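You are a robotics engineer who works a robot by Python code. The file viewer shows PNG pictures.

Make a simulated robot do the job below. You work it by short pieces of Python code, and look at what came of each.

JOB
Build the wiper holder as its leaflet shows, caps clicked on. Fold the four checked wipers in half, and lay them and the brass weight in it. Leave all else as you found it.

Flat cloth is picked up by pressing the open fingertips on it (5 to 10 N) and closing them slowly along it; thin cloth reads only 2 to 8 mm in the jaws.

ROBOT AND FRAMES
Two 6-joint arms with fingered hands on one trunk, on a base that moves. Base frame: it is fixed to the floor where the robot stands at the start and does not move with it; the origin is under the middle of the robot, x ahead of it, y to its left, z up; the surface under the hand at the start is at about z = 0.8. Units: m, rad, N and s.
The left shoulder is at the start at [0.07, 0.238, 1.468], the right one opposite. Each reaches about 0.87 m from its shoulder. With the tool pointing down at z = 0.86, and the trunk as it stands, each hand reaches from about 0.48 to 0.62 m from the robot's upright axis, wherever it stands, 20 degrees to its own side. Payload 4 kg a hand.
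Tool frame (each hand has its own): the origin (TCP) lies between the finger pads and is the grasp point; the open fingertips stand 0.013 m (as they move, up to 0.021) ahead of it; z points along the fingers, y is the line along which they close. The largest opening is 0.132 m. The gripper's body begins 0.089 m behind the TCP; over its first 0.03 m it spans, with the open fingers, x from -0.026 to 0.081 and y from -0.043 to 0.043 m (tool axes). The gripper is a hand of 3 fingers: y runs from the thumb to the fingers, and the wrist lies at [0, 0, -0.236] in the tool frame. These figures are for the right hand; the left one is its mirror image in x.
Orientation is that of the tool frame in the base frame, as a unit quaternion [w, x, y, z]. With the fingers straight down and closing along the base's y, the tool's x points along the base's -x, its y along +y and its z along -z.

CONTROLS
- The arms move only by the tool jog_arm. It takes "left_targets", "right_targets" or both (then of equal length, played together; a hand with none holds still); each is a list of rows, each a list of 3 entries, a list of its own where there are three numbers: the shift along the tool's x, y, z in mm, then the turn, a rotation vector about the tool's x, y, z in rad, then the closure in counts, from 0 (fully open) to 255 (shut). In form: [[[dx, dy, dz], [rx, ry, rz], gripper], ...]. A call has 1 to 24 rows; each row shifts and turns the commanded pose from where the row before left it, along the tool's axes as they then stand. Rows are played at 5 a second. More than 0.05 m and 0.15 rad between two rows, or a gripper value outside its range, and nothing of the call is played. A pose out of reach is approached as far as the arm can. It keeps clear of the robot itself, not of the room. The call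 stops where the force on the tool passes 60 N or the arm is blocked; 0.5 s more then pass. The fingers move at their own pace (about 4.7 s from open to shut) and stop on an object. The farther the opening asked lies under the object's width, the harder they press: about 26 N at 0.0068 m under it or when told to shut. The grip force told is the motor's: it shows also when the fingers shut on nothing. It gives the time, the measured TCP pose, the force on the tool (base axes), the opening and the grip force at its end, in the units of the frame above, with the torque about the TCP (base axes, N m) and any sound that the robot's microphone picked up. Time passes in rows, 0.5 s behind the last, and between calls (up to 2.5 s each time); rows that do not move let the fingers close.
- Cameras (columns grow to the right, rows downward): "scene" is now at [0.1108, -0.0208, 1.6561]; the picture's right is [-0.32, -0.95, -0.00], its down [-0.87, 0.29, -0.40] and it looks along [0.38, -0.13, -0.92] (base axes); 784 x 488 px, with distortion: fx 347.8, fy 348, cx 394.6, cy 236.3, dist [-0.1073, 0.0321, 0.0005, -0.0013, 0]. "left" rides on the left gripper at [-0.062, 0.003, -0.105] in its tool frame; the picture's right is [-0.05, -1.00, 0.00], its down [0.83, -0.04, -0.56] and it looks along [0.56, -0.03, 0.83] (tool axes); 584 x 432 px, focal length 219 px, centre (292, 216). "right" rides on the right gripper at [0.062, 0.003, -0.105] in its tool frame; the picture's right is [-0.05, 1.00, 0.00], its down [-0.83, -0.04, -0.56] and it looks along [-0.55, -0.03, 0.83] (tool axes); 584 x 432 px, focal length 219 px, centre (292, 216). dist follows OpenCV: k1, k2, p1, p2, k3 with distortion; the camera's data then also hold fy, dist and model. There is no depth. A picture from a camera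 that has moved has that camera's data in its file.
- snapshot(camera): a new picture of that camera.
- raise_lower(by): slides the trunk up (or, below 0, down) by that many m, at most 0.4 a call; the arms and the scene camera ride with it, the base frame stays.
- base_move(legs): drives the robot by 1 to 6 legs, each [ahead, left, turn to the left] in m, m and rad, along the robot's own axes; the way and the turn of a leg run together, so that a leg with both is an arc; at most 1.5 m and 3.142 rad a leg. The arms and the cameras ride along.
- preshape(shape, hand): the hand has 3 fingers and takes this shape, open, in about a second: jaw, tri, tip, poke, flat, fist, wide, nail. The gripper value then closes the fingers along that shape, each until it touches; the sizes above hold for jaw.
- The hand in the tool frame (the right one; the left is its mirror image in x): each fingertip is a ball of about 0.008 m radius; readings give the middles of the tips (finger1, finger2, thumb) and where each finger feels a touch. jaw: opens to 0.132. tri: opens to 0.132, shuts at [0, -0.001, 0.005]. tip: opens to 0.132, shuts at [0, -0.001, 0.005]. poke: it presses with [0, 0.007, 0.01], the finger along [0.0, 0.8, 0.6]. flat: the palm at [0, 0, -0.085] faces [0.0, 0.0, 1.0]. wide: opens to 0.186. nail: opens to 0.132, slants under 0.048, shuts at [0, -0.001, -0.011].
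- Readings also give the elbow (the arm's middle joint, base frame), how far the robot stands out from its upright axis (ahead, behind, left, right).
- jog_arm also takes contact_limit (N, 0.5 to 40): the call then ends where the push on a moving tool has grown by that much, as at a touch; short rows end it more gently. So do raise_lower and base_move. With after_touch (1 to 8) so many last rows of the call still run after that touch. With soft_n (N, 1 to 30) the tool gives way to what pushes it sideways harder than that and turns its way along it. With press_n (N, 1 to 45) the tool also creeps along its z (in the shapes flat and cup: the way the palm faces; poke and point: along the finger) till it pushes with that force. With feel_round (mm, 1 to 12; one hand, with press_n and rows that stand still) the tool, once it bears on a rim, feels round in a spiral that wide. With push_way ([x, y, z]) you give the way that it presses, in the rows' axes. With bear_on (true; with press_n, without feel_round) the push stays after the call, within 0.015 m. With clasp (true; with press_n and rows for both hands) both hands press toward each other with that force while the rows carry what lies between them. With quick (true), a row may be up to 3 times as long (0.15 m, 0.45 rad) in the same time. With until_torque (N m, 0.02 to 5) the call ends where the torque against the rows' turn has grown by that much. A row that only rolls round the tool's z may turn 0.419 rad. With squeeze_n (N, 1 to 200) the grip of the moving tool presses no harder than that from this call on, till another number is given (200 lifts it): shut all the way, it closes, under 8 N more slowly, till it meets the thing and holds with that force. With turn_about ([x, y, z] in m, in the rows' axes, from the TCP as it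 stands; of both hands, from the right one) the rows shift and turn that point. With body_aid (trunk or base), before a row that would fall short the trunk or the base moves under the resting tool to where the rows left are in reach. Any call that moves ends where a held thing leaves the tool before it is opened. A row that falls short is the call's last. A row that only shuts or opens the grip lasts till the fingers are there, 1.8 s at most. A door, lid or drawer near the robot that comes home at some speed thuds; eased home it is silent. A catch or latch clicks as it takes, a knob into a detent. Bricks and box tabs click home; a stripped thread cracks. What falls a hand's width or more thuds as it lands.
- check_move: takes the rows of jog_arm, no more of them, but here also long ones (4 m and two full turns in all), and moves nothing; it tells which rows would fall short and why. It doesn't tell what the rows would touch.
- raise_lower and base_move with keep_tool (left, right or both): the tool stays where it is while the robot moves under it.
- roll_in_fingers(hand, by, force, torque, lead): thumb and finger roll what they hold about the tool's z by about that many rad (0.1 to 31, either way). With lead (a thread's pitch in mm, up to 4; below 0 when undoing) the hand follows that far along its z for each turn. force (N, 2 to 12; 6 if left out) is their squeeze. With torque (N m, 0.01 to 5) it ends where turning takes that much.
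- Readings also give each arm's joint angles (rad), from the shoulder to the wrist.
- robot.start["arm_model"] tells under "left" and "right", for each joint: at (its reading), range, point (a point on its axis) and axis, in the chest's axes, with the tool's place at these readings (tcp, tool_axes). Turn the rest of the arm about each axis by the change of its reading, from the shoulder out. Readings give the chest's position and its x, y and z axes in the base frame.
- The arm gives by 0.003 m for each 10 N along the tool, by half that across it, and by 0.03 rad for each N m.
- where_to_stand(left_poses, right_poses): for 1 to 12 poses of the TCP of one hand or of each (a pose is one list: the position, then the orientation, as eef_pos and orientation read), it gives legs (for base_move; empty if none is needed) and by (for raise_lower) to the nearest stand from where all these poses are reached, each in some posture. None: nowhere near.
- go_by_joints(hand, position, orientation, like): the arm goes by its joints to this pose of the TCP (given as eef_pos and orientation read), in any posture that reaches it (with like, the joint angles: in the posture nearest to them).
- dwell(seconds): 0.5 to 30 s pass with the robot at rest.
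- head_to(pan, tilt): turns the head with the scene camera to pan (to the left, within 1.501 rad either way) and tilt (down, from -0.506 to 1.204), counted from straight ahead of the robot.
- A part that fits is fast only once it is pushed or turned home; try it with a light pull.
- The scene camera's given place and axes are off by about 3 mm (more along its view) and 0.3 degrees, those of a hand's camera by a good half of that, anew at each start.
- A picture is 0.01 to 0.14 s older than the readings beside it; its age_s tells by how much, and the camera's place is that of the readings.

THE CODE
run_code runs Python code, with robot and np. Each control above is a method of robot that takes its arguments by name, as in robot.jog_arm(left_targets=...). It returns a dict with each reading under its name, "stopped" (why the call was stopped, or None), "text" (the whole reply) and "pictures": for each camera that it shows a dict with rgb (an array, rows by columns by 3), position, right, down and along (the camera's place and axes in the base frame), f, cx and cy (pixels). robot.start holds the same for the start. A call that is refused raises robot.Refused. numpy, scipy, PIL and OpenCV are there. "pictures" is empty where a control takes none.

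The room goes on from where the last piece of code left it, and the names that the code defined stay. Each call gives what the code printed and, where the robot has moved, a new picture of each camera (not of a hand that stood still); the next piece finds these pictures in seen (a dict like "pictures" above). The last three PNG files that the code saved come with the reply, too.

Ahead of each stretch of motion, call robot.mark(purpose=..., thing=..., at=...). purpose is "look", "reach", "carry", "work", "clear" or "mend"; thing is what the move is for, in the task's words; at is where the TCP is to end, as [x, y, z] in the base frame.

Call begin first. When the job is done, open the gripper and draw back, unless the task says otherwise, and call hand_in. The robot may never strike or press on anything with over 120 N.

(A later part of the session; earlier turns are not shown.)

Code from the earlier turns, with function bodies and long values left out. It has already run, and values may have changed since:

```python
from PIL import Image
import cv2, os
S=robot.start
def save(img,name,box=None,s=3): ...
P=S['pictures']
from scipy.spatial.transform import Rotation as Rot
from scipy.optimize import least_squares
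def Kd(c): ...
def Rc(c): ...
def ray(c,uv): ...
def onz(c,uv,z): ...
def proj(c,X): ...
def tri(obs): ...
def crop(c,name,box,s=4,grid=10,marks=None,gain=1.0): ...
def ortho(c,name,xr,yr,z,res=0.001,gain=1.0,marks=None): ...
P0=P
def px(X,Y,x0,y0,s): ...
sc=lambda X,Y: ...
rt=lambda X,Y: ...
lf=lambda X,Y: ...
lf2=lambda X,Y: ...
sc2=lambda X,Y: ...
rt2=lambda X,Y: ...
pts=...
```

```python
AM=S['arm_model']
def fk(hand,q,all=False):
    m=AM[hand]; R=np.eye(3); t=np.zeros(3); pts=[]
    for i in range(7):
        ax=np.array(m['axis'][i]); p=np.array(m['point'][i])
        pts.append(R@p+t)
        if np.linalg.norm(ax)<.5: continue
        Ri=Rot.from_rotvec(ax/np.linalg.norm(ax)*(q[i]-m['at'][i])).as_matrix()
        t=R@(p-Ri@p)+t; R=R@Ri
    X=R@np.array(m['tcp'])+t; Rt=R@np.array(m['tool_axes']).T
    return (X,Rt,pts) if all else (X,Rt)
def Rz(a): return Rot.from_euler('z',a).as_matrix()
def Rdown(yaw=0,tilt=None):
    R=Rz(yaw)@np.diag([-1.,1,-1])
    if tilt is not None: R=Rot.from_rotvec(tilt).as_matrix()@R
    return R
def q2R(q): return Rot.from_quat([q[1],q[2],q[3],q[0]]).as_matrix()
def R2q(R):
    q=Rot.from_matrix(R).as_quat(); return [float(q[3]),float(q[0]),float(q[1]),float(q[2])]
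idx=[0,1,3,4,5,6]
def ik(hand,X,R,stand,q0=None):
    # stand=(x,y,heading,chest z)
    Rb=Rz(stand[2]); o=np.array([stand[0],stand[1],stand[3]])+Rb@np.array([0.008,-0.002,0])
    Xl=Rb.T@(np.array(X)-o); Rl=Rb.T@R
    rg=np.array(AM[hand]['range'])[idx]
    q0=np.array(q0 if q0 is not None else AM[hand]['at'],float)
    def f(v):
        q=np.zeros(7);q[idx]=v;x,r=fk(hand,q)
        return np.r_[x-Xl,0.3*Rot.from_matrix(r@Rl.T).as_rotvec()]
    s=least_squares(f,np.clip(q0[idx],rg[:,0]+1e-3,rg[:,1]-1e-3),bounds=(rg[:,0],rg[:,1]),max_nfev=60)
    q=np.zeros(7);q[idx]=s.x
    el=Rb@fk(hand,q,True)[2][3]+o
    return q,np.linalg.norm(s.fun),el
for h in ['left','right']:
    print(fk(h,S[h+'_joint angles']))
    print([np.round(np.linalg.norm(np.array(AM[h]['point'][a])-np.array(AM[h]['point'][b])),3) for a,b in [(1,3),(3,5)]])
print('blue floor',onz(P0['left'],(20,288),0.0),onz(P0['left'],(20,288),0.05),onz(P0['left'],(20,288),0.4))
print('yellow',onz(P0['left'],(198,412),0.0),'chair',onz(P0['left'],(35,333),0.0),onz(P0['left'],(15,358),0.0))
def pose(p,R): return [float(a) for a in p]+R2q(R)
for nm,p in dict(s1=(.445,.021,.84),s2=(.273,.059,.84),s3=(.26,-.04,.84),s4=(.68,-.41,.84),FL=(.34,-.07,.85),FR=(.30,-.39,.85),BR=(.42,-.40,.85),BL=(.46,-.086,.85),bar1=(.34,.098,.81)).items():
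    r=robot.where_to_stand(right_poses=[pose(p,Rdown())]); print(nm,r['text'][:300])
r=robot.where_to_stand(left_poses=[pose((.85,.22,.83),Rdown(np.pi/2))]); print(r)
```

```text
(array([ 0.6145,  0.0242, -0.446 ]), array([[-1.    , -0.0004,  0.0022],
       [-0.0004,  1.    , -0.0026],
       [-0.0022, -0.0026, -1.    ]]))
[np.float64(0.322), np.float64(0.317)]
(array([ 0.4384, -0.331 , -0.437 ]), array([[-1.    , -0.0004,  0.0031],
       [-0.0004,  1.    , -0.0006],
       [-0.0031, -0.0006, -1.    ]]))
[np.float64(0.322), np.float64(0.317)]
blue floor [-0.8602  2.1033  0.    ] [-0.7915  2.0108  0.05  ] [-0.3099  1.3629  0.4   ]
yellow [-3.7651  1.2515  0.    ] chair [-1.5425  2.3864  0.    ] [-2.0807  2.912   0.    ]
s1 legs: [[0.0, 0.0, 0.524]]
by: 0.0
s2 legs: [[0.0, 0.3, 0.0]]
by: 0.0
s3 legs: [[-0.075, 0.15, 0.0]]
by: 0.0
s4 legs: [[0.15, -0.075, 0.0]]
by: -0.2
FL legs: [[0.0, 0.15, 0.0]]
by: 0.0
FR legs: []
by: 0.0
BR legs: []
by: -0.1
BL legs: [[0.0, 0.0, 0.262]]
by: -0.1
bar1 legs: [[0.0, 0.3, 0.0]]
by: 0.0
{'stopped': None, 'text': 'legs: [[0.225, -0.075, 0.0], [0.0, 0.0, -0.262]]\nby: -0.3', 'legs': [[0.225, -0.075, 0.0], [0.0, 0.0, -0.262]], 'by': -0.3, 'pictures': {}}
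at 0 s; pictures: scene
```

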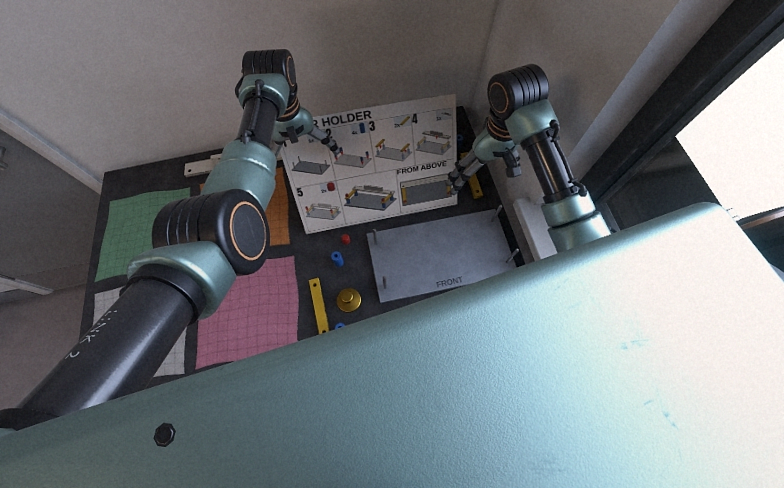

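```python
def wrist_ok(hand,X,stand,R=None):
    R=Rdown() if R is None else R
    W=np.array(X)-R[:,2]*0.2363
    s=1 if hand=='left' else -1
    Rb=Rz(stand[2]); o=np.array([stand[0],stand[1],stand[3]])
    w=Rb.T@(W-o)-np.array([0.074,0.2377*s-0.0,0])
    D=np.linalg.norm(w); L1,L2=.322,.317
    Lp=(D*D+L1*L1-L2*L2)/(2*L1)
    roll=np.arcsin(np.clip(s*w[1]/Lp,-1,1))
    ce=(D*D-L1*L1-L2*L2)/(2*L1*L2)
    return D,roll,np.arccos(np.clip(ce,-1,1))
T=dict(s1=(.445,.021,.835),s2=(.273,.059,.835),s3=(.26,-.04,.835),FL=(.34,-.07,.845),FR=(.30,-.39,.845),BR=(.42,-.40,.845),BL=(.46,-.086,.845),bar1=(.34,.098,.81),cap1=(.497,-.014,.815),cap2=(.26,-.105,.815))
TT=[]
for k,p in T.items():
    TT.append(p); TT.append((p[0],p[1],0.96))
res=[]
for x in np.arange(-.25,.11,.025):
  for y in np.arange(-.05,.4,.025):
    for h in np.arange(-.3,.7,.1):
      for z in np.arange(1.2,1.5,.04):
        m=9
        for p in TT:
            D,r,e=wrist_ok('right',p,(x,y,h,z))
            m=min(m,(0.635-D)*3,r+0.40,(2.45-e)/2)
            if m<-0.05:break
        res.append((m,x,y,h,z))
res.sort(reverse=True)
for r in res[:25]: print(np.round(r,3))
print([np.round(r,3) for r in res if abs(r[3])<0.11][:8])
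```

```text
[ 0.169 -0.25   0.05   0.6    1.2  ]
[ 0.164 -0.075  0.05   0.6    1.48 ]
[ 0.159 -0.225  0.075  0.5    1.24 ]
[ 0.159 -0.225  0.025  0.5    1.2  ]
[ 0.157 -0.225  0.1    0.5    1.2  ]
[ 0.156 -0.25   0.025  0.6    1.2  ]
[ 0.155 -0.05   0.075  0.6    1.48 ]
[ 0.155 -0.225  0.05   0.5    1.2  ]
[ 0.154 -0.225 -0.05   0.6    1.2  ]
[ 0.154 -0.225  0.075  0.5    1.2  ]
[ 0.152 -0.125  0.05   0.6    1.44 ]
[ 0.15  -0.25   0.075  0.6    1.2  ]
[ 0.15  -0.225  0.     0.5    1.2  ]
[ 0.149 -0.1    0.075  0.5    1.44 ]
[ 0.149 -0.225  0.05   0.5    1.24 ]
[ 0.148 -0.2    0.1    0.4    1.24 ]
[ 0.148 -0.2    0.075  0.4    1.24 ]
[ 0.147 -0.225  0.025  0.6    1.28 ]
[ 0.147 -0.225 -0.025  0.6    1.24 ]
[ 0.146 -0.225  0.05   0.6    1.28 ]
[ 0.145 -0.175  0.1    0.4    1.32 ]
[ 0.145 -0.175  0.075  0.4    1.32 ]
[ 0.144 -0.225  0.075  0.6    1.28 ]
[ 0.144 -0.225  0.1    0.4    1.2  ]
[ 0.143 -0.2    0.125  0.4    1.2  ]
[array([ 0.081, -0.1  ,  0.25 ,  0.1  ,  1.2  ]), array([ 0.077, -0.125,  0.225,  0.1  ,  1.2  ]), array([ 0.069, -0.075,  0.25 ,  0.1  ,  1.28 ]), array([ 0.068, -0.1  ,  0.225,  0.1  ,  1.28 ]), array([ 0.068, -0.15 ,  0.2  ,  0.1  ,  1.2  ]), array([ 0.067, -0.1  ,  0.225,  0.1  ,  1.24 ]), array([ 0.066, -0.025,  0.25 ,  0.1  ,  1.36 ]), array([0.063, 0.1  , 0.275, 0.1  , 1.44 ])]
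at 0 s; pictures: none, as the robot has not moved
```

```python
crop(P['scene'],'a.png',(420,0,784,300),4,grid=20,gain=1.5)
crop(P['right'],'b.png',(0,0,584,432),2.5,grid=20,gain=1.4)
crop(P['scene'],'c.png',(150,30,360,260),5,grid=10,gain=1.5)
```

```text
at 0 s; pictures: a.png, b.png, c.png
```

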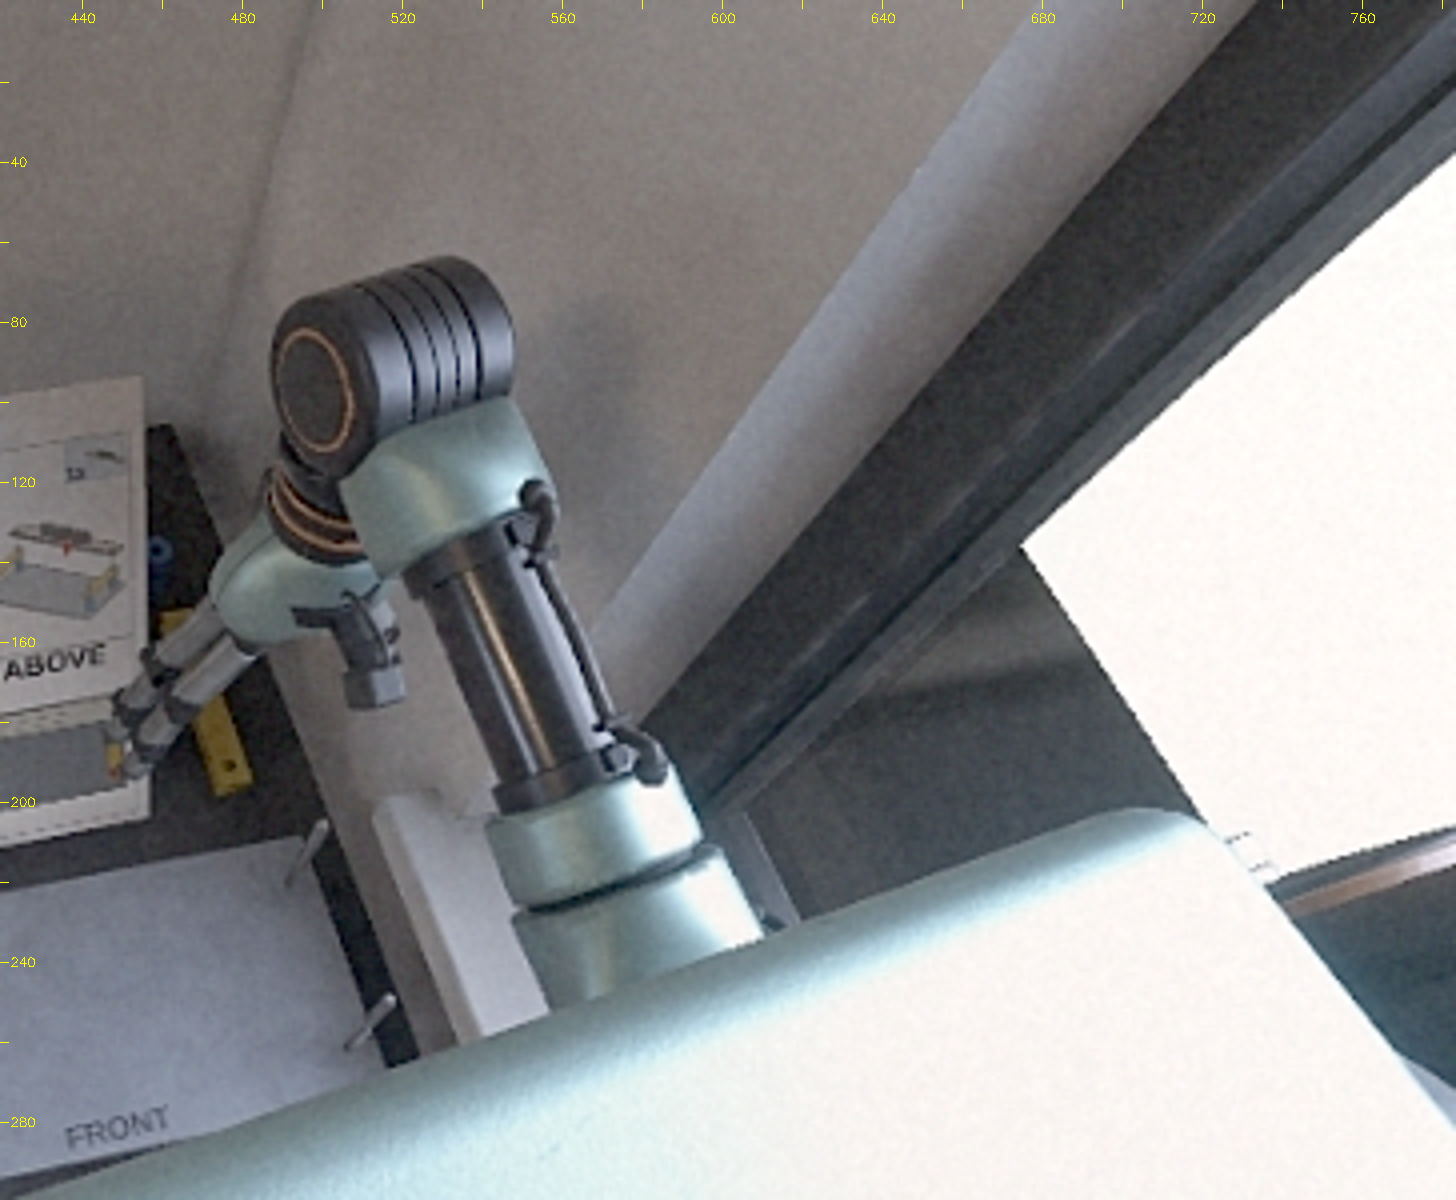

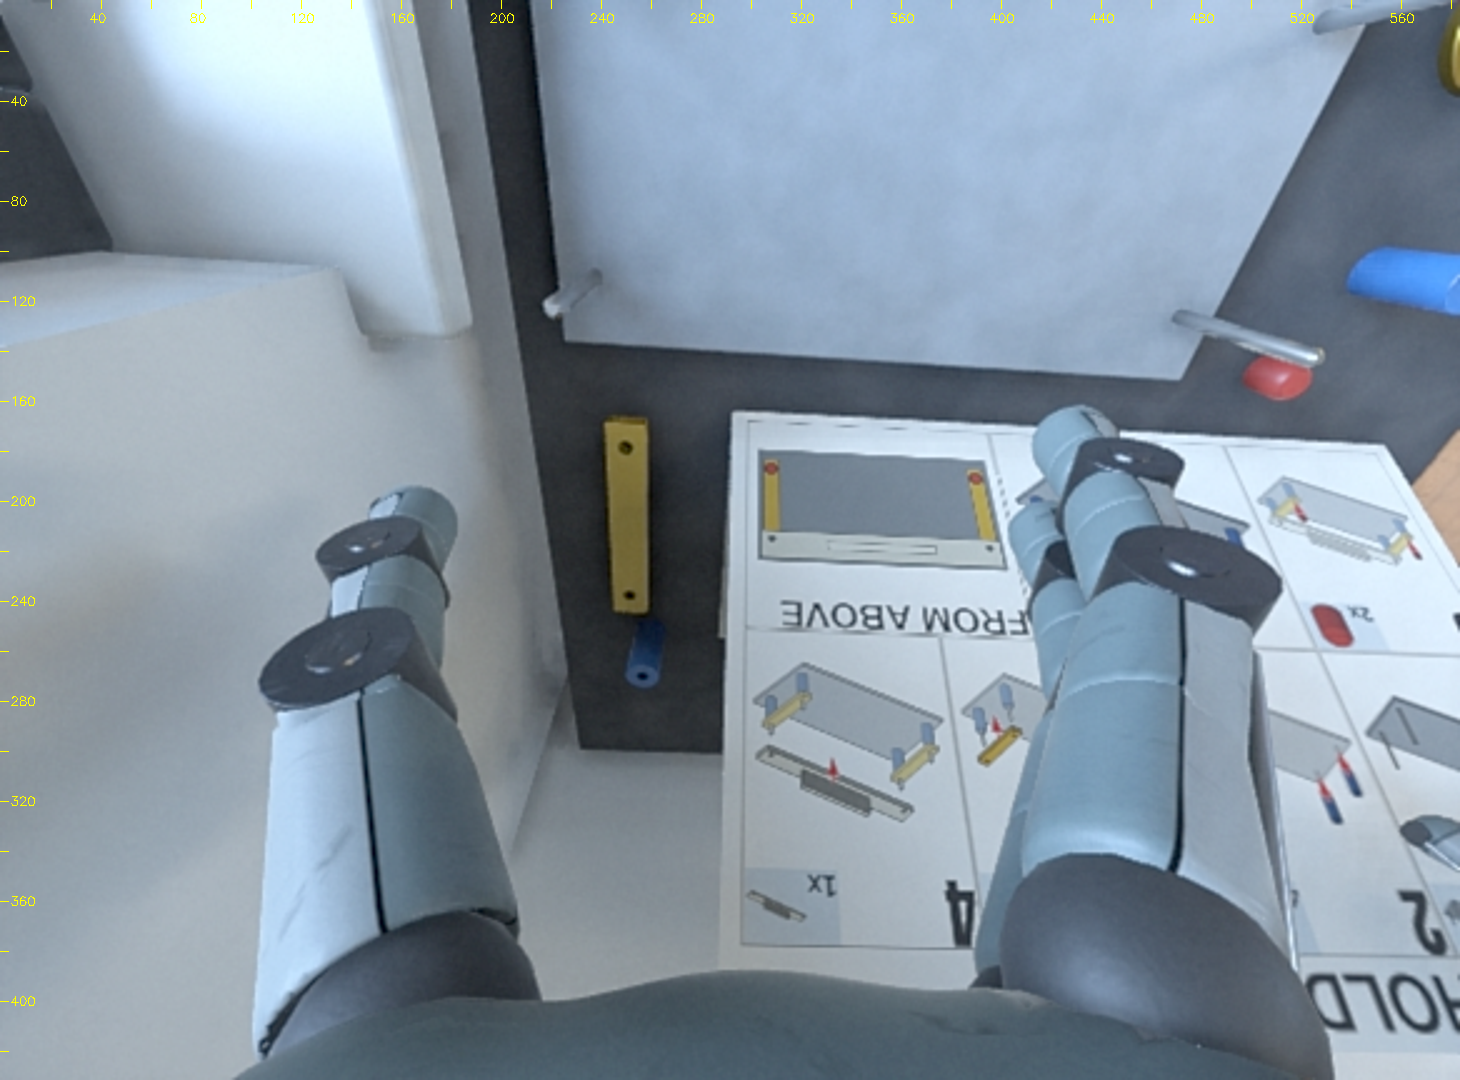

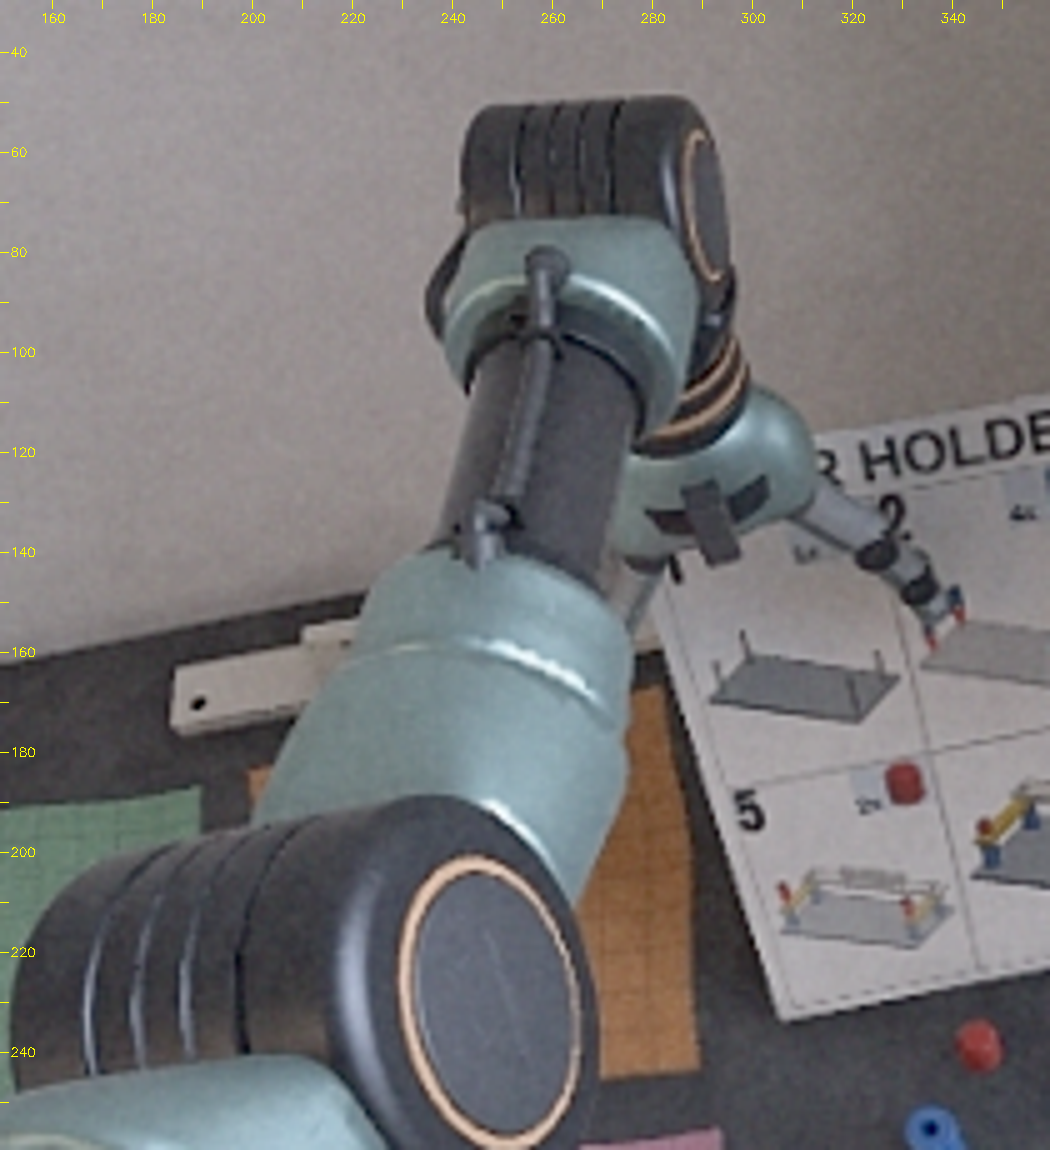

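```python
s3=lambda X,Y:(P0['scene'],px(X,Y,420,0,4))
r3=lambda X,Y:(P0['right'],px(X,Y,0,0,2.5))
print('sill corner top',tri([s3(388,800),r3(440,335)]))
print('sill wall',tri([s3(435,795),r3(365,333)]))
print('sill corner bottom',tri([s3(372,818),r3(470,325)]))
# vertical lines: intersect planes
def vline(a,b):
    out=[]
    def pl(o1,o2):
        c=o1[0]; n=np.cross(ray(*o1),ray(*o2)); return n/np.linalg.norm(n),np.array(c['position'])
    (n1,p1),(n2,p2)=pl(*a),pl(*b)
    for z in (0.9,1.1):
        A=np.array([n1[:2],n2[:2]]); bb=np.array([n1@p1-n1[2]*z,n2@p2-n2[2]*z]); out.append(np.linalg.solve(A,bb))
    return out
print('room corner',vline([s3(308,10),s3(222,350)],[r3(560,705),r3(515,850)]))
print('window reveal',vline([s3(1030,10),s3(600,620)],[r3(330,270),r3(10,345)]))
# leaflet plane
for nm,o in dict(framTL=[lf2(447,158)],four=[sc2(1096,168),rt2(386,1109)],mid=[sc2(1099,470),rt2(394,603)],midline=[sc2(757,537),rt2(790,640)],l34=[sc2(873,510),rt2(705,620)],fa=[sc2(781,612),rt2(808,510)],fa2=[sc2(793,755),rt2(778,337)],cross=[sc2(396,602),rt2(1305,641)],top12=[lf2(1205,300)]).items():
    if len(o)>1: print(nm,tri(o))
print('rail hole',onz(P0['scene'],px(198,703,150,30,5),0.812))
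for p in [(175,670),(175,728),(302,628),(302,645)]: print(onz(P0['scene'],px(*p,150,30,5),0.812),onz(P0['scene'],px(*p,150,30,5),0.84))
```

```text
sill corner top (array([ 0.4385, -0.4718,  0.862 ]), [array([-0.9,  0.2]), array([-2.2, -0.1])])
sill wall (array([ 0.4405, -0.5197,  0.8397]), [array([-0.2,  0.2]), array([-0.6,  0.2])])
sill corner bottom (array([ 0.4381, -0.4657,  0.8423]), [array([-1. ,  0.1]), array([-2.4, -0.6])])
room corner [array([ 0.8351, -0.5314]), array([ 0.8295, -0.5272])]
window reveal [array([ 0.4092, -0.5104]), array([ 0.4087, -0.5075])]
four (array([ 0.6355, -0.3405,  1.0415]), [array([-0.7,  0.7]), array([-1.8,  1.7])])
mid (array([ 0.5693, -0.3321,  0.9327]), [array([-0.2,  0.7]), array([-0.6,  1.4])])
midline (array([ 0.6069, -0.1926,  0.9088]), [array([ 0.2, -2.2]), array([ 1.1, -4. ])])
l34 (array([ 0.5819, -0.2349,  0.9316]), [array([-0. ,  0.4]), array([-0.2,  0.7])])
fa (array([ 0.5692, -0.1903,  0.8941]), [array([0. , 0.3]), array([-0.1,  0.5])])
fa2 (array([ 0.5332, -0.1842,  0.8339]), [array([0., 0.]), array([0., 0.])])
cross (array([ 0.6071, -0.0342,  0.9258]), [array([0., 0.]), array([-0.,  0.])])
rail hole [0.8682 0.3764 0.812 ]
[0.8985 0.3888 0.812 ] [0.8724 0.3752 0.84  ]
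[0.8547 0.3915 0.812 ] [0.83   0.3779 0.84  ]
[0.9021 0.3086 0.812 ] [0.8759 0.2976 0.84  ]
[0.889  0.3098 0.812 ] [0.8632 0.2988 0.84  ]
at 0 s; pictures: none, as the robot has not moved
```

```python
def margin(hand,pts,stand,R=None,rmax=1.0):
    m=9
    for p in pts:
        D,r,e=wrist_ok(hand,p,stand,R)
        m=min(m,(0.635-D)*3,r+0.40,(2.3-e)/2,(rmax-r)/2)
        if m<-0.05:break
    return m
def search(hand,pts,xs,ys,hs,zs,n=10,R=None):
    res=[(margin(hand,pts,(x,y,h,z),R),x,y,h,z) for x in xs for y in ys for h in hs for z in zs]
    res.sort(reverse=True); return np.round(np.array(res[:n]),3)
A=np.arange
print(search('right',TT,A(-.25,.11,.025),A(0,.4,.025),A(-.3,.7,.1),A(1.28,1.5,.04),12))
TB=[(.686,-.414,.84),(.686,-.414,.95),(.58,-.41,.81),(.42,-.40,.845),(.42,-.40,.96),(.36,-.40,.86),(.36,-.40,.95)]
print(search('right',TB,A(-.05,.21,.025),A(-.05,.3,.025),A(-.6,.3,.1),A(1.28,1.5,.04),12))

last=dict(S)
def upd(r):
    for k,v in r.items():
        if k not in('pictures',): last[k]=v
    return r
def cur(h): return np.array(last[h+'_eef_pos']),q2R(last[h+'_orientation'])
def stand():
    x,y,h=last['robot x, y, heading']; return (x,y,h,last['chest position'][2])
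G={'left':0,'right':0}
def dense(h,wps,v,w,rad):
    p0,R0=cur(h); W=[dict(p=p0,R=R0,g=G[h],v=v)]
    for a in wps:
        a=dict(a); a['p']=np.array(a.get('p',W[-1]['p']),float); a.setdefault('R',W[-1]['R']); a.setdefault('g',W[-1]['g']); a.setdefault('v',v); W.append(a)
    n=len(W)-1; M=60
    Ls=[np.linalg.norm(W[i+1]['p']-W[i]['p']) for i in range(n)]
    rr=[0]+[min(W[i].get('r',rad),0.48*Ls[i-1],0.48*Ls[i]) for i in range(1,n)]+[0]
    ps=[p0];Rs=[R0];gs=[W[1]['g']];c=[0]
    for i in range(n):
        a,b=W[i],W[i+1]; rv=Rot.from_matrix(a['R'].T@b['R']).as_rotvec()
        d=(b['p']-a['p'])/max(Ls[i],1e-9)
        for k in range(1,M+1):
            t=k/M; s=t*Ls[i]; p=a['p']+d*s
            if rr[i]>1e-6 and s<rr[i]:
                dp=(a['p']-W[i-1]['p'])/Ls[i-1]; p=p+(d-dp)*(rr[i]-s)**2/(4*rr[i])
            if rr[i+1]>1e-6 and Ls[i]-s<rr[i+1]:
                dn=(W[i+2]['p']-b['p'])/Ls[i+1]; p=p+(dn-d)*(rr[i+1]-(Ls[i]-s))**2/(4*rr[i+1])
            R=a['R']@Rot.from_rotvec(rv*t).as_matrix()
            c.append(c[-1]+max(np.linalg.norm(p-ps[-1])/b['v'],np.linalg.norm(rv)/M/w,b.get('n',0)/M,1e-9))
            ps.append(p);Rs.append(R);gs.append(b['g'])
    return np.array(ps),Rs,gs,np.array(c)
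def plan(left=None,right=None,v=0.04,w=0.13,rad=0.04,nmin=1):
    D={h:dense(h,x,v,w,rad) for h,x in (('left',left),('right',right)) if x}
    C=max(d[3][-1] for d in D.values())
    N=max(int(np.ceil(C)),nmin)
    if C>2.5:
        N=max(int(np.ceil(C+1.0)),nmin); wt=np.ones(N); wt[0]=.55; wt[-1]=.45
    else: wt=np.ones(N)
    u=np.cumsum(wt)/wt.sum(); out={}; poses={}
    for h,(ps,Rs,gs,c) in D.items():
        p,R=ps[0],Rs[0]; rows=[]; poses[h]=[]
        for x in u*c[-1]:
            j=int(np.clip(np.searchsorted(c,x),1,len(c)-1)); t=np.clip((x-c[j-1])/(c[j]-c[j-1]),0,1)
            pn=ps[j-1]+(ps[j]-ps[j-1])*t; Rn=Rs[j-1]@Rot.from_rotvec(t*Rot.from_matrix(Rs[j-1].T@Rs[j]).as_rotvec()).as_matrix()
            rows.append([[float(a) for a in R.T@(pn-p)*1000],[float(a) for a in Rot.from_matrix(R.T@Rn).as_rotvec()],int(round(gs[j]))]); p,R=pn,Rn
            poses[h].append((pn,Rn))
        out[h]=rows
    return out,poses
def brief(r,hs=('right',)):
    print('t',r.get('time_s'),'stopped:',r['stopped'])
    for h in hs:
        R=q2R(last[h+'_orientation']); e=Rot.from_matrix(R@np.diag([-1.,1,-1])).as_euler('xyz')
        print(' ',h,np.array(last[h+'_eef_pos']),'rpy',e.round(3),'F',last[h+'_wrist_force'],'T',last[h+'_wrist_torque'],'open',last[h+'_opening'],'grip',last[h+'_grasp_force'])
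    known=('time_s','left_','right_','trunk travel','robot x','stands out','chest','head pan')
    for l in r['text'].split('\n'):
        if (not l.startswith(known)) or 'touch' in l or 'feel' in l: print('  |',l)
PICS=[]
def keep(r,tag=''):
    for k,c in r.get('pictures',{}).items():
        c=dict(c); c['cam']=k; c['tag']=tag; c['t']=last['time_s']
        if k in('left','right'): c['tcp']=cur(k); c['tips']=last[k+'_fingertips']
        PICS.append(c)
def jog(rows,tag='',quiet=False,**kw):
    N=len(next(iter(rows.values()))); k=int(np.ceil(N/24)); n=int(np.ceil(N/k))
    for i in range(0,N,n):
        r=upd(robot.jog_arm(**{h+'_targets':x[i:i+n] for h,x in rows.items()},**kw))
        for h,x in rows.items(): G[h]=x[i:i+n][-1][2]
        keep(r,tag)
        if r['stopped']: break
    if not quiet: brief(r,tuple(rows))
    return r
def move(left=None,right=None,v=0.04,w=0.13,rad=0.04,nmin=1,tag='',hold=0,**kw):
    rows,_=plan(left,right,v,w,rad,nmin)
    for h in rows: rows[h]+= [[[0,0,0],[0,0,0],rows[h][-1][2]]]*hold
    return jog(rows,tag,**kw)
def check(left=None,right=None,v=0.04,w=0.13,rad=0.04):
    rows,_=plan(left,right,v,w,rad)
    print(len(next(iter(rows.values()))),'rows:',robot.check_move(**{h+'_targets':x[:24] for h,x in rows.items()})['text'])
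def legto(x,y,h,frm=None):
    x0,y0,h0=frm if frm is not None else last['robot x, y, heading']; th=h-h0
    d=Rz(-h0)[:2,:2]@np.array([x-x0,y-y0])
    if abs(th)>1e-6:
        V=np.array([[np.sin(th),-(1-np.cos(th))],[1-np.cos(th),np.sin(th)]])/th; d=np.linalg.solve(V,d)
    return [float(d[0]),float(d[1]),float(th)]
def drive(*goals,**kw):
    legs=[];frm=None
    for g in goals: legs.append(legto(*g,frm=frm)); frm=g
    r=upd(robot.base_move(legs=legs,**kw)); keep(r,'drive'); brief(r,('left','right')); print('stand',stand(),last['stands out']); return r
def trunk(z,**kw):
    r=upd(robot.raise_lower(by=float(z-last['chest position'][2]),**kw)); brief(r,('left','right')); print('stand',stand()); return r
def mark(p,t,at): robot.mark(purpose=p,thing=t,at=[float(a) for a in at])
def snap(cam,tag=''):
    r=robot.snapshot(camera=cam); keep(r,tag); return PICS[-1]
for k,c in P0.items():
    c['cam']=k;c['tag']='start';c['t']=0
    if k!='scene': c['tcp']=cur(k); c['tips']=last[k+'_fingertips']
    PICS.append(c)
check(left=[dict(p=(0.42,0.30,1.10))])
```

```text
[[-0.025 -0.175  0.15   0.1    1.32 ]
 [-0.03  -0.2    0.15   0.1    1.28 ]
 [-0.039 -0.125  0.225  0.     1.28 ]
 [-0.048 -0.05   0.175  0.1    1.48 ]
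 [-0.049 -0.175  0.175  0.1    1.32 ]
 [-0.049 -0.15   0.175  0.1    1.36 ]
 [-0.049 -0.05   0.3   -0.1    1.28 ]
 [-0.05  -0.1    0.25  -0.1    1.32 ]
 [-0.05  -0.175  0.375  0.1    1.44 ]
 [-0.05  -0.     0.25   0.3    1.44 ]
 [-0.05  -0.15   0.15   0.1    1.48 ]
 [-0.05  -0.1    0.     0.     1.44 ]]
[[ 0.115  0.2   -0.05  -0.     1.48 ]
 [ 0.093  0.2   -0.025 -0.2    1.44 ]
 [ 0.09   0.175 -0.025 -0.1    1.44 ]
 [ 0.086  0.2   -0.05  -0.1    1.48 ]
 [ 0.084  0.15  -0.05  -0.     1.44 ]
 [ 0.081  0.175 -0.05   0.1    1.48 ]
 [ 0.08   0.175 -0.05  -0.     1.48 ]
 [ 0.079  0.2    0.    -0.3    1.4  ]
 [ 0.079  0.175 -0.05  -0.1    1.44 ]
 [ 0.077  0.2   -0.05  -0.2    1.44 ]
 [ 0.075  0.2    0.    -0.2    1.44 ]
 [ 0.073  0.2   -0.05   0.1    1.48 ]]
10 rows: left hand would fall short: row 1, 2, 3, 4, 5, 6, 7, 8, 9, 10 (row 1: the arm would meet the robot's body; short by 0.012 m and 0.0 rad; no clear posture reaches the last pose from here; it does with the base 0.1 m ahead and 0.0 to the left; it does with the tool turned by [-0.262, 0.0, 0.0] rad about the base axes; with body_aid the robot looks for a place from which the rows are in reach)
left fingertips at the last pose, as now bent (base frame): [[0.431, 0.376, 1.096], [0.407, 0.376, 1.096], [0.419, 0.227, 1.097]]
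at 0 s; pictures: scene
```

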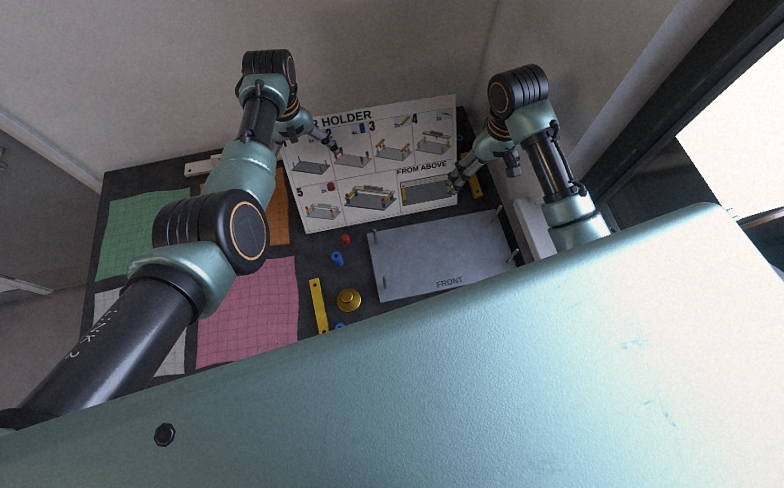

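```python
import time
def longrows(h,poses):
    p,R=cur(h); rows=[]
    for pn,Rn in poses:
        pn=np.array(pn,float)
        rows.append([[float(a) for a in R.T@(pn-p)*1000],[float(a) for a in Rot.from_matrix(R.T@Rn).as_rotvec()],G[h]]); p,R=pn,Rn
    return rows
def chk(h,poses): return robot.check_move(**{h+'_targets':longrows(h,poses)})
t=time.time()
r=chk('right',[((0.4,-0.2,0.9),Rdown())]); print(r.keys(),r['text'],time.time()-t)
r=chk('right',[((0.3,-0.1,0.9),Rdown())]); print(r['text'],time.time()-t)
r=chk('right',[((0.5,-0.1,1.0),Rdown())]); print(r['text'],time.time()-t)
r=chk('left',[((0.55,0.3,1.0),Rdown())]); print(r['text'],time.time()-t)
r=chk('left',[((0.62,0.12,1.0),Rdown()),((0.42,0.3,1.0),Rdown())]); print(r['text'],time.time()-t)
```

```text
dict_keys(['stopped', 'text', 'every row is in reach', 'right fingertips at the last pose, as now bent (base frame)', 'pictures']) every row is in reach
right fingertips at the last pose, as now bent (base frame): [[0.387, -0.125, 0.896], [0.411, -0.125, 0.896], [0.399, -0.274, 0.897]] 0.05181431770324707
right hand would fall short: row 1 (row 1: the arm would meet the robot's body; short by 0.13 m and 0.0 rad; no clear posture reaches the last pose from here; it does with the base 0.141 m ahead and 0.141 to the left; it does with the tool turned by [0.367, 0.367, 0.0] rad about the base axes; with body_aid the robot looks for a place from which the rows are in reach)
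right fingertips at the last pose, as now bent (base frame): [[0.287, -0.025, 0.896], [0.311, -0.025, 0.896], [0.299, -0.174, 0.897]] 0.23160886764526367
right hand would fall short: row 1 (row 1: the arm would meet the robot's body; short by 0.09 m and 0.0 rad; no clear posture reaches the last pose from here; it does with the base 0.0 m ahead and 0.1 to the left; it does with the tool turned by [0.367, 0.367, 0.0] rad about the base axes; with body_aid the robot looks for a place from which the rows are in reach)
right fingertips at the last pose, as now bent (base frame): [[0.487, -0.025, 0.996], [0.511, -0.025, 0.996], [0.499, -0.174, 0.997]] 0.3715348243713379
every row is in reach
left fingertips at the last pose, as now bent (base frame): [[0.56, 0.375, 0.996], [0.536, 0.375, 0.996], [0.548, 0.226, 0.997]] 0.42139697074890137
every row is in reach
left fingertips at the last pose, as now bent (base frame): [[0.43, 0.375, 0.996], [0.406, 0.375, 0.996], [0.418, 0.226, 0.997]] 0.5372838973999023
at 0 s; pictures: scene
```

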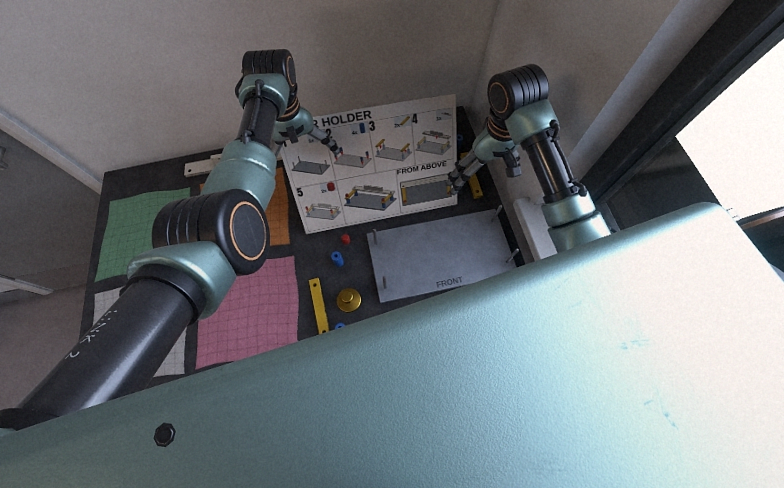

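```python
t=time.time()
ys=np.arange(0.0,-0.66,-0.05); xs=np.arange(0.7,0.14,-0.05)
RM={}
for z in (0.84,0.92,1.0,1.08):
    print('z',z,' y:',' '.join('%5.2f'%y for y in ys))
    for x in xs:
        line=''
        for y in ys:
            D,ro,e=wrist_ok('right',(x,y,z),stand())
            if D>0.64 or ro<-0.45 or ro>1.4: c='.'
            else:
                tx=chk('right',[((x,y,z),Rdown())])['text']
                c='O' if tx.startswith('every') else ('b' if 'body' in tx.split(';')[0] else 'x')
            RM[(round(x,2),round(y,2),z)]=c; line+='%6s'%c
        print('x %.2f    '%x,line)
print(time.time()-t)
```

```text
z 0.84  y:  0.00 -0.05 -0.10 -0.15 -0.20 -0.25 -0.30 -0.35 -0.40 -0.45 -0.50 -0.55 -0.60 -0.65
x 0.70          .     .     .     .     .     .     .     .     .     .     .     .     .     .
x 0.65          .     .     .     .     .     .     .     .     .     .     .     .     .     .
x 0.60          .     .     .     .     .     .     .     .     .     .     .     .     .     .
x 0.55          .     .     O     O     O     O     O     O     .     .     .     .     .     .
x 0.50          b     b     b     b     O     O     O     O     O     O     O     .     .     .
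x 0.45          b     b     b     b     O     O     O     O     O     O     O     O     .     .
x 0.40          .     b     b     b     O     O     O     O     O     O     O     O     O     .
x 0.35          .     .     b     b     O     O     O     O     O     O     O     O     O     O
x 0.30          .     .     b     b     O     O     O     O     O     O     O     O     O     O
x 0.25          .     .     b     b     O     O     O     O     O     O     O     O     O     O
x 0.20          .     .     .     b     b     O     O     O     O     O     O     O     O     O
x 0.15          .     .     .     b     O     O     O     O     O     O     O     O     O     O
z 0.92  y:  0.00 -0.05 -0.10 -0.15 -0.20 -0.25 -0.30 -0.35 -0.40 -0.45 -0.50 -0.55 -0.60 -0.65
x 0.70          .     .     .     .     .     .     .     .     .     .     .     .     .     .
x 0.65          .     .     .     .     .     .     .     .     .     .     .     .     .     .
x 0.60          .     .     O     O     O     O     O     O     O     .     .     .     .     .
x 0.55          b     b     b     O     O     O     O     O     O     O     O     .     .     .
x 0.50          .     b     b     b     O     O     O     O     O     O     O     O     .     .
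x 0.45          .     b     b     b     O     O     O     O     O     O     O     O     O     .
x 0.40          .     .     b     b     O     O     O     O     O     O     O     O     O     O
x 0.35          .     .     .     b     O     O     O     O     O     O     O     O     O     O
x 0.30          .     .     .     b     b     O     O     O     O     O     O     O     O     O
x 0.25          .     .     .     b     b     O     O     O     O     O     O     O     O     O
x 0.20          .     .     .     .     b     O     O     O     O     O     x     x     x     x
x 0.15          .     .     .     .     b     O     O     O     O     x     x     .     x     x
z 1.0  y:  0.00 -0.05 -0.10 -0.15 -0.20 -0.25 -0.30 -0.35 -0.40 -0.45 -0.50 -0.55 -0.60 -0.65
x 0.70          .     .     .     .     .     .     .     .     .     .     .     .     .     .
x 0.65          .     .     O     O     O     O     O     O     .     .     .     .     .     .
x 0.60          b     b     O     O     O     O     O     O     O     O     O     .     .     .
x 0.55          .     b     b     O     O     O     O     O     O     O     O     O     .     .
x 0.50          .     b     b     b     O     O     O     O     O     O     O     O     O     .
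x 0.45          .     .     b     b     O     O     O     O     O     O     O     O     O     O
x 0.40          .     .     .     b     O     O     O     O     O     O     O     O     O     O
x 0.35          .     .     .     b     b     O     O     O     O     O     O     O     O     O
x 0.30          .     .     .     .     b     O     O     O     O     x     x     x     x     x
x 0.25          .     .     .     .     b     O     O     O     x     .     .     .     .     .
x 0.20          .     .     .     .     b     O     O     x     .     .     .     .     .     .
x 0.15          .     .     .     .     b     x     x     x     .     .     .     .     .     .
z 1.08  y:  0.00 -0.05 -0.10 -0.15 -0.20 -0.25 -0.30 -0.35 -0.40 -0.45 -0.50 -0.55 -0.60 -0.65
x 0.70          .     .     .     .     .     .     .     .     .     .     .     .     .     .
x 0.65          .     O     O     O     O     O     O     O     O     O     .     .     .     .
x 0.60          b     b     b     O     O     O     O     O     O     O     O     O     .     .
x 0.55          .     x     x     x     x     x     O     O     O     O     O     O     O     .
x 0.50          .     .     x     x     x     x     x     x     O     O     O     O     O     O
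x 0.45          .     .     .     x     x     x     x     x     O     O     O     O     O     O
x 0.40          .     .     .     x     x     x     x     O     O     O     O     O     O     O
x 0.35          .     .     .     .     x     x     x     O     O     x     x     .     .     x
x 0.30          .     .     .     .     x     x     O     O     .     .     .     .     .     .
x 0.25          .     .     .     .     x     x     x     .     .     .     .     .     .     .
x 0.20          .     .     .     .     .     x     x     .     .     .     .     .     .     .
x 0.15          .     .     .     .     .     x     .     .     .     .     .     .     .     .
28.719541788101196
at 0 s; pictures: scene
```

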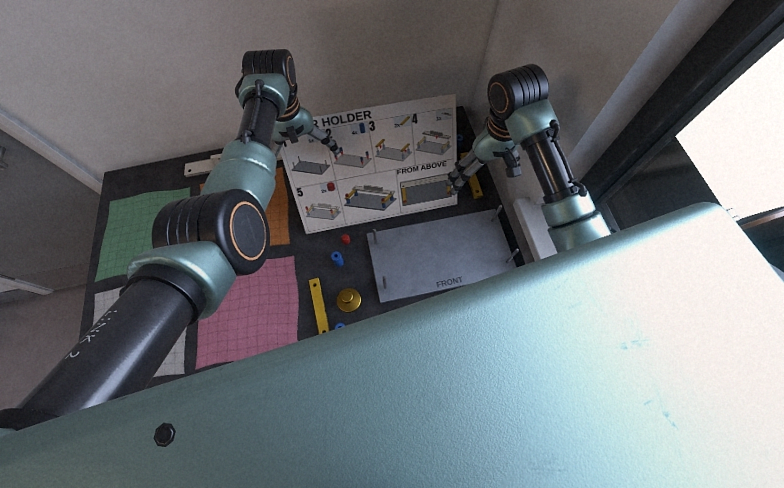

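```python
def arm(hand,X,st,R=None):
    R=Rdown() if R is None else R
    W=np.array(X)-R[:,2]*0.2363
    s=1 if hand=='left' else -1
    c,sn=np.cos(st[2]),np.sin(st[2]); Rb=np.array([[c,-sn,0],[sn,c,0],[0,0,1]]); o=np.array([st[0],st[1],st[3]])
    sh=np.array([0.074,0.2377*s,0]); w=Rb.T@(W-o)-sh
    D=np.linalg.norm(w); L1,L2=.322,.317
    Lp=(D*D+L1*L1-L2*L2)/(2*L1)
    k=s*w[1]/Lp
    r=np.arcsin(np.clip(k,-1,1))
    e=np.arccos(np.clip((D*D-L1*L1-L2*L2)/(2*L1*L2),-1,1))
    p=np.arctan2(w[0],-w[2])-np.arctan2(L2*np.sin(e),Lp*np.cos(r))
    u=np.array([np.cos(r)*np.sin(p),s*np.sin(r),-np.cos(r)*np.cos(p)])
    f=np.cos(e)*u+np.sin(e)*np.array([np.cos(p),0,np.sin(p)])
    wa=np.arccos(np.clip((Rb@f)@R[:,2],-1,1))
    return dict(D=D,p=p,r=r,e=e,wa=wa,elbow=o+Rb@(sh+L1*u),wrist=W)
print(arm('right',cur('right')[0],stand()),arm('left',cur('left')[0],stand()))
L=[]
for (x,y,z),c in RM.items():
    if c in 'Ob':
        a=arm('right',(x,y,z),stand())
        if a['r']<0: L.append((round(a['p'],2),round(a['r'],2),c))
print(sorted([(float(a),float(b),c) for a,b,c in L if (c=='O' or b>-0.3 or a>0.5)]))
```

```text
{'D': np.float64(0.4372553980809177), 'p': np.float64(0.23495729403400667), 'r': np.float64(0.33065357941948703), 'e': np.float64(1.63442408561958), 'wa': np.float64(1.8658784545068428), 'elbow': array([ 0.1414, -0.3402,  1.1712]), 'wrist': array([ 0.4446, -0.333 ,  1.2634])} {'D': np.float64(0.6297247079959117), 'p': np.float64(1.0205069949905017), 'r': np.float64(-0.3589389976738674), 'e': np.float64(0.3411917462233985), 'wa': np.float64(1.3937003287196985), 'elbow': array([0.3265, 0.127 , 1.3097]), 'wrist': array([0.6206, 0.0227, 1.2539])}
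[(-0.79, -0.21, 'b'), (-0.69, -0.14, 'O'), (-0.61, -0.19, 'b'), (-0.54, -0.13, 'b'), (-0.44, -0.17, 'b'), (-0.43, -0.26, 'b'), (-0.39, -0.28, 'b'), (-0.39, -0.12, 'O'), (-0.28, -0.15, 'b'), (-0.25, -0.21, 'b'), (-0.24, -0.26, 'b'), (-0.24, -0.11, 'O'), (-0.12, -0.13, 'O'), (-0.09, -0.23, 'b'), (-0.09, -0.1, 'O'), (-0.08, -0.17, 'b'), (0.04, -0.26, 'b'), (0.04, -0.11, 'O'), (0.07, -0.2, 'b'), (0.07, -0.09, 'O'), (0.08, -0.14, 'O'), (0.2, -0.22, 'b'), (0.2, -0.09, 'O'), (0.23, -0.27, 'b'), (0.23, -0.11, 'O'), (0.23, -0.07, 'O'), (0.24, -0.18, 'b'), (0.26, -0.28, 'b'), (0.36, -0.08, 'O'), (0.37, -0.19, 'b'), (0.38, -0.09, 'O'), (0.39, -0.29, 'b'), (0.39, -0.22, 'b'), (0.41, -0.07, 'O'), (0.43, -0.16, 'b'), (0.46, -0.24, 'b'), (0.52, -0.32, 'b'), (0.54, -0.08, 'O'), (0.54, -0.07, 'O'), (0.55, -0.19, 'O'), (0.55, -0.16, 'O'), (0.57, -0.29, 'b'), (0.58, -0.25, 'b'), (0.61, -0.38, 'b'), (0.63, -0.39, 'b'), (0.63, -0.33, 'b'), (0.64, -0.06, 'O'), (0.68, -0.14, 'O'), (0.72, -0.4, 'b'), (0.73, -0.07, 'O'), (0.74, -0.16, 'O'), (0.76, -0.22, 'O'), (0.77, -0.25, 'O'), (0.77, -0.07, 'O'), (0.77, -0.06, 'O'), (0.78, -0.17, 'O'), (0.8, -0.27, 'b'), (0.8, -0.14, 'O'), (0.83, -0.33, 'b'), (0.84, -0.36, 'b'), (0.86, -0.22, 'O'), (0.91, -0.43, 'b'), (0.93, -0.39, 'b'), (0.97, -0.06, 'O'), (0.98, -0.06, 'O'), (0.99, -0.15, 'O'), (1.02, -0.14, 'O'), (1.03, -0.23, 'O'), (1.12, -0.3, 'O'), (1.16, -0.21, 'O')]
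at 0 s; pictures: none, as the robot has not moved
```

```python
def marg1(hand,p,st,R=None):
    a=arm(hand,p,st,R)
    rm=np.interp(a['p'],[.45,.55,.77,1.1],[-.135,-.18,-.245,-.31])
    wall=(a['elbow'][1]+0.40)*3 if hand=='right' else 9
    return min((0.636-a['D'])*4,a['r']-rm,(2.3-a['e'])/2,(1.25-a['r'])/3,(2.0-a['wa']),wall,(a['p']+1.1)/2)
def search(tg,xs,ys,hs,zs,n=8):
    res=[];thr=-0.1
    for x in xs:
      for y in ys:
        for h in hs:
          for z in zs:
            m=9
            for t in tg:
                m=min(m,marg1(t[0],t[1],(x,y,h,z),t[2] if len(t)>2 else None))
                if m<thr: break
            if m>=thr: res.append((m,x,y,h,z))
    res.sort(reverse=True); return np.round(np.array(res[:n]),3)
T.update(s4=(.686,-.414,.84),bar2=(.58,-.41,.81),RB=(.36,-.40,.865),LB=(.40,-.078,.865),rail=(.455,-.243,.89),wt=(.339,.024,.83))
def tg(*names,top=.95):
    o=[]
    for k in names: o+= [('right',T[k]),('right',(T[k][0],T[k][1],top))]
    return o
t=time.time()
xs,ys,hs,zs=A(-.25,.21,.03),A(-.06,.4,.03),A(-.3,.8,.1),(1.39,1.43,1.468)
print(search(tg('bar1','s2','s1','BL','FL','s3'),xs,ys,hs,zs))
print(search(tg('s2','FR','s1','BL','FL','s3'),xs,ys,hs,zs))
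print(search(tg('s3','FR','s1','BL','FL'),xs,ys,hs,zs))
print(search(tg('s4','FR','BR','bar2'),xs,ys,hs,zs))
print(search(tg('cap1','cap2','FR','FL','rail'),xs,ys,hs,zs))
print(time.time()-t)
```

```text
[[ 0.187 -0.19   0.12   0.5    1.43 ]
 [ 0.182 -0.13   0.18   0.4    1.468]
 [ 0.18  -0.16   0.09   0.6    1.468]
 [ 0.18  -0.16   0.12   0.5    1.468]
 [ 0.175 -0.1    0.24   0.3    1.468]
 [ 0.173 -0.16   0.03   0.7    1.468]
 [ 0.172 -0.16   0.15   0.5    1.468]
 [ 0.172 -0.16   0.18   0.4    1.43 ]]
[[ 0.061  0.08   0.33  -0.2    1.43 ]
 [ 0.06  -0.16   0.21   0.2    1.43 ]
 [ 0.058 -0.19   0.21   0.2    1.39 ]
 [ 0.054 -0.16   0.24   0.1    1.39 ]
 [ 0.053  0.2    0.33  -0.3    1.468]
 [ 0.051  0.05   0.33  -0.1    1.43 ]
 [ 0.051 -0.13   0.24   0.1    1.39 ]
 [ 0.05  -0.07   0.3    0.     1.39 ]]
[[ 0.091 -0.13   0.18   0.1    1.43 ]
 [ 0.088 -0.07   0.24   0.     1.43 ]
 [ 0.088 -0.13   0.21   0.1    1.43 ]
 [ 0.087 -0.04   0.24   0.     1.468]
 [ 0.083 -0.04   0.3   -0.1    1.39 ]
 [ 0.083 -0.1    0.21   0.1    1.468]
 [ 0.079 -0.1    0.18   0.1    1.468]
 [ 0.079 -0.13   0.12   0.2    1.468]]
[[ 0.025  0.2   -0.06  -0.3    1.43 ]
 [ 0.013  0.2   -0.06  -0.3    1.468]
 [ 0.008  0.17  -0.06  -0.3    1.43 ]
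 [-0.003  0.17  -0.06  -0.2    1.468]
 [-0.008  0.14  -0.06  -0.3    1.39 ]
 [-0.009  0.2   -0.03  -0.3    1.468]
 [-0.01   0.14  -0.06  -0.2    1.43 ]
 [-0.011  0.17  -0.06  -0.3    1.39 ]]
[[ 0.094 -0.01   0.27  -0.1    1.43 ]
 [ 0.092  0.02   0.27  -0.1    1.468]
 [ 0.089 -0.04   0.27  -0.1    1.39 ]
 [ 0.087  0.02   0.3   -0.2    1.39 ]
 [ 0.086  0.14   0.33  -0.3    1.43 ]
 [ 0.086  0.05   0.3   -0.2    1.43 ]
 [ 0.083 -0.04   0.3   -0.1    1.39 ]
 [ 0.083 -0.01   0.3   -0.2    1.39 ]]
5.7224931716918945
at 0 s; pictures: none, as the robot has not moved
```

```python
stA=(-0.10,0.25,0.12)
def rel(p,st,to):
    q=Rz(-st[2])@(np.array(p)-np.array([st[0],st[1],0])); return Rz(to[2])@q+np.array([to[0],to[1],0])
pr=rel((0.435,0.015,1.0),stA,stand()); print(pr)
Lw=[dict(p=(0.585,0.13,1.0),R=Rdown(0)),dict(p=(0.36,0.33,1.0),R=Rdown(-np.pi/2))]
Rw=[dict(p=pr,R=Rdown(-0.12-0.115),g=140)]
check(left=Lw,right=Rw)
for k in ('s1','s2','s3','BL','FL','FR'):
    print(k,[round(float(marg1('right',(T[k][0],T[k][1],z),stA+(1.43,))),3) for z in (0.82,0.95)])
```

```text
[ 0.4994 -0.2945  1.    ]
16 rows: every row is in reach
left fingertips at the last pose, as now bent (base frame): [[0.432, 0.319, 0.996], [0.432, 0.343, 0.996], [0.283, 0.331, 0.997]]
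right fingertips at the last pose, as now bent (base frame): [[0.504, -0.219, 0.996], [0.527, -0.224, 0.996], [0.481, -0.367, 0.997]]
s1 [0.225, 0.272]
s2 [0.125, 0.119]
s3 [0.322, 0.179]
BL [0.14, 0.291]
FL [0.308, 0.257]
FR [0.017, 0.05]
at 0 s; pictures: scene
```

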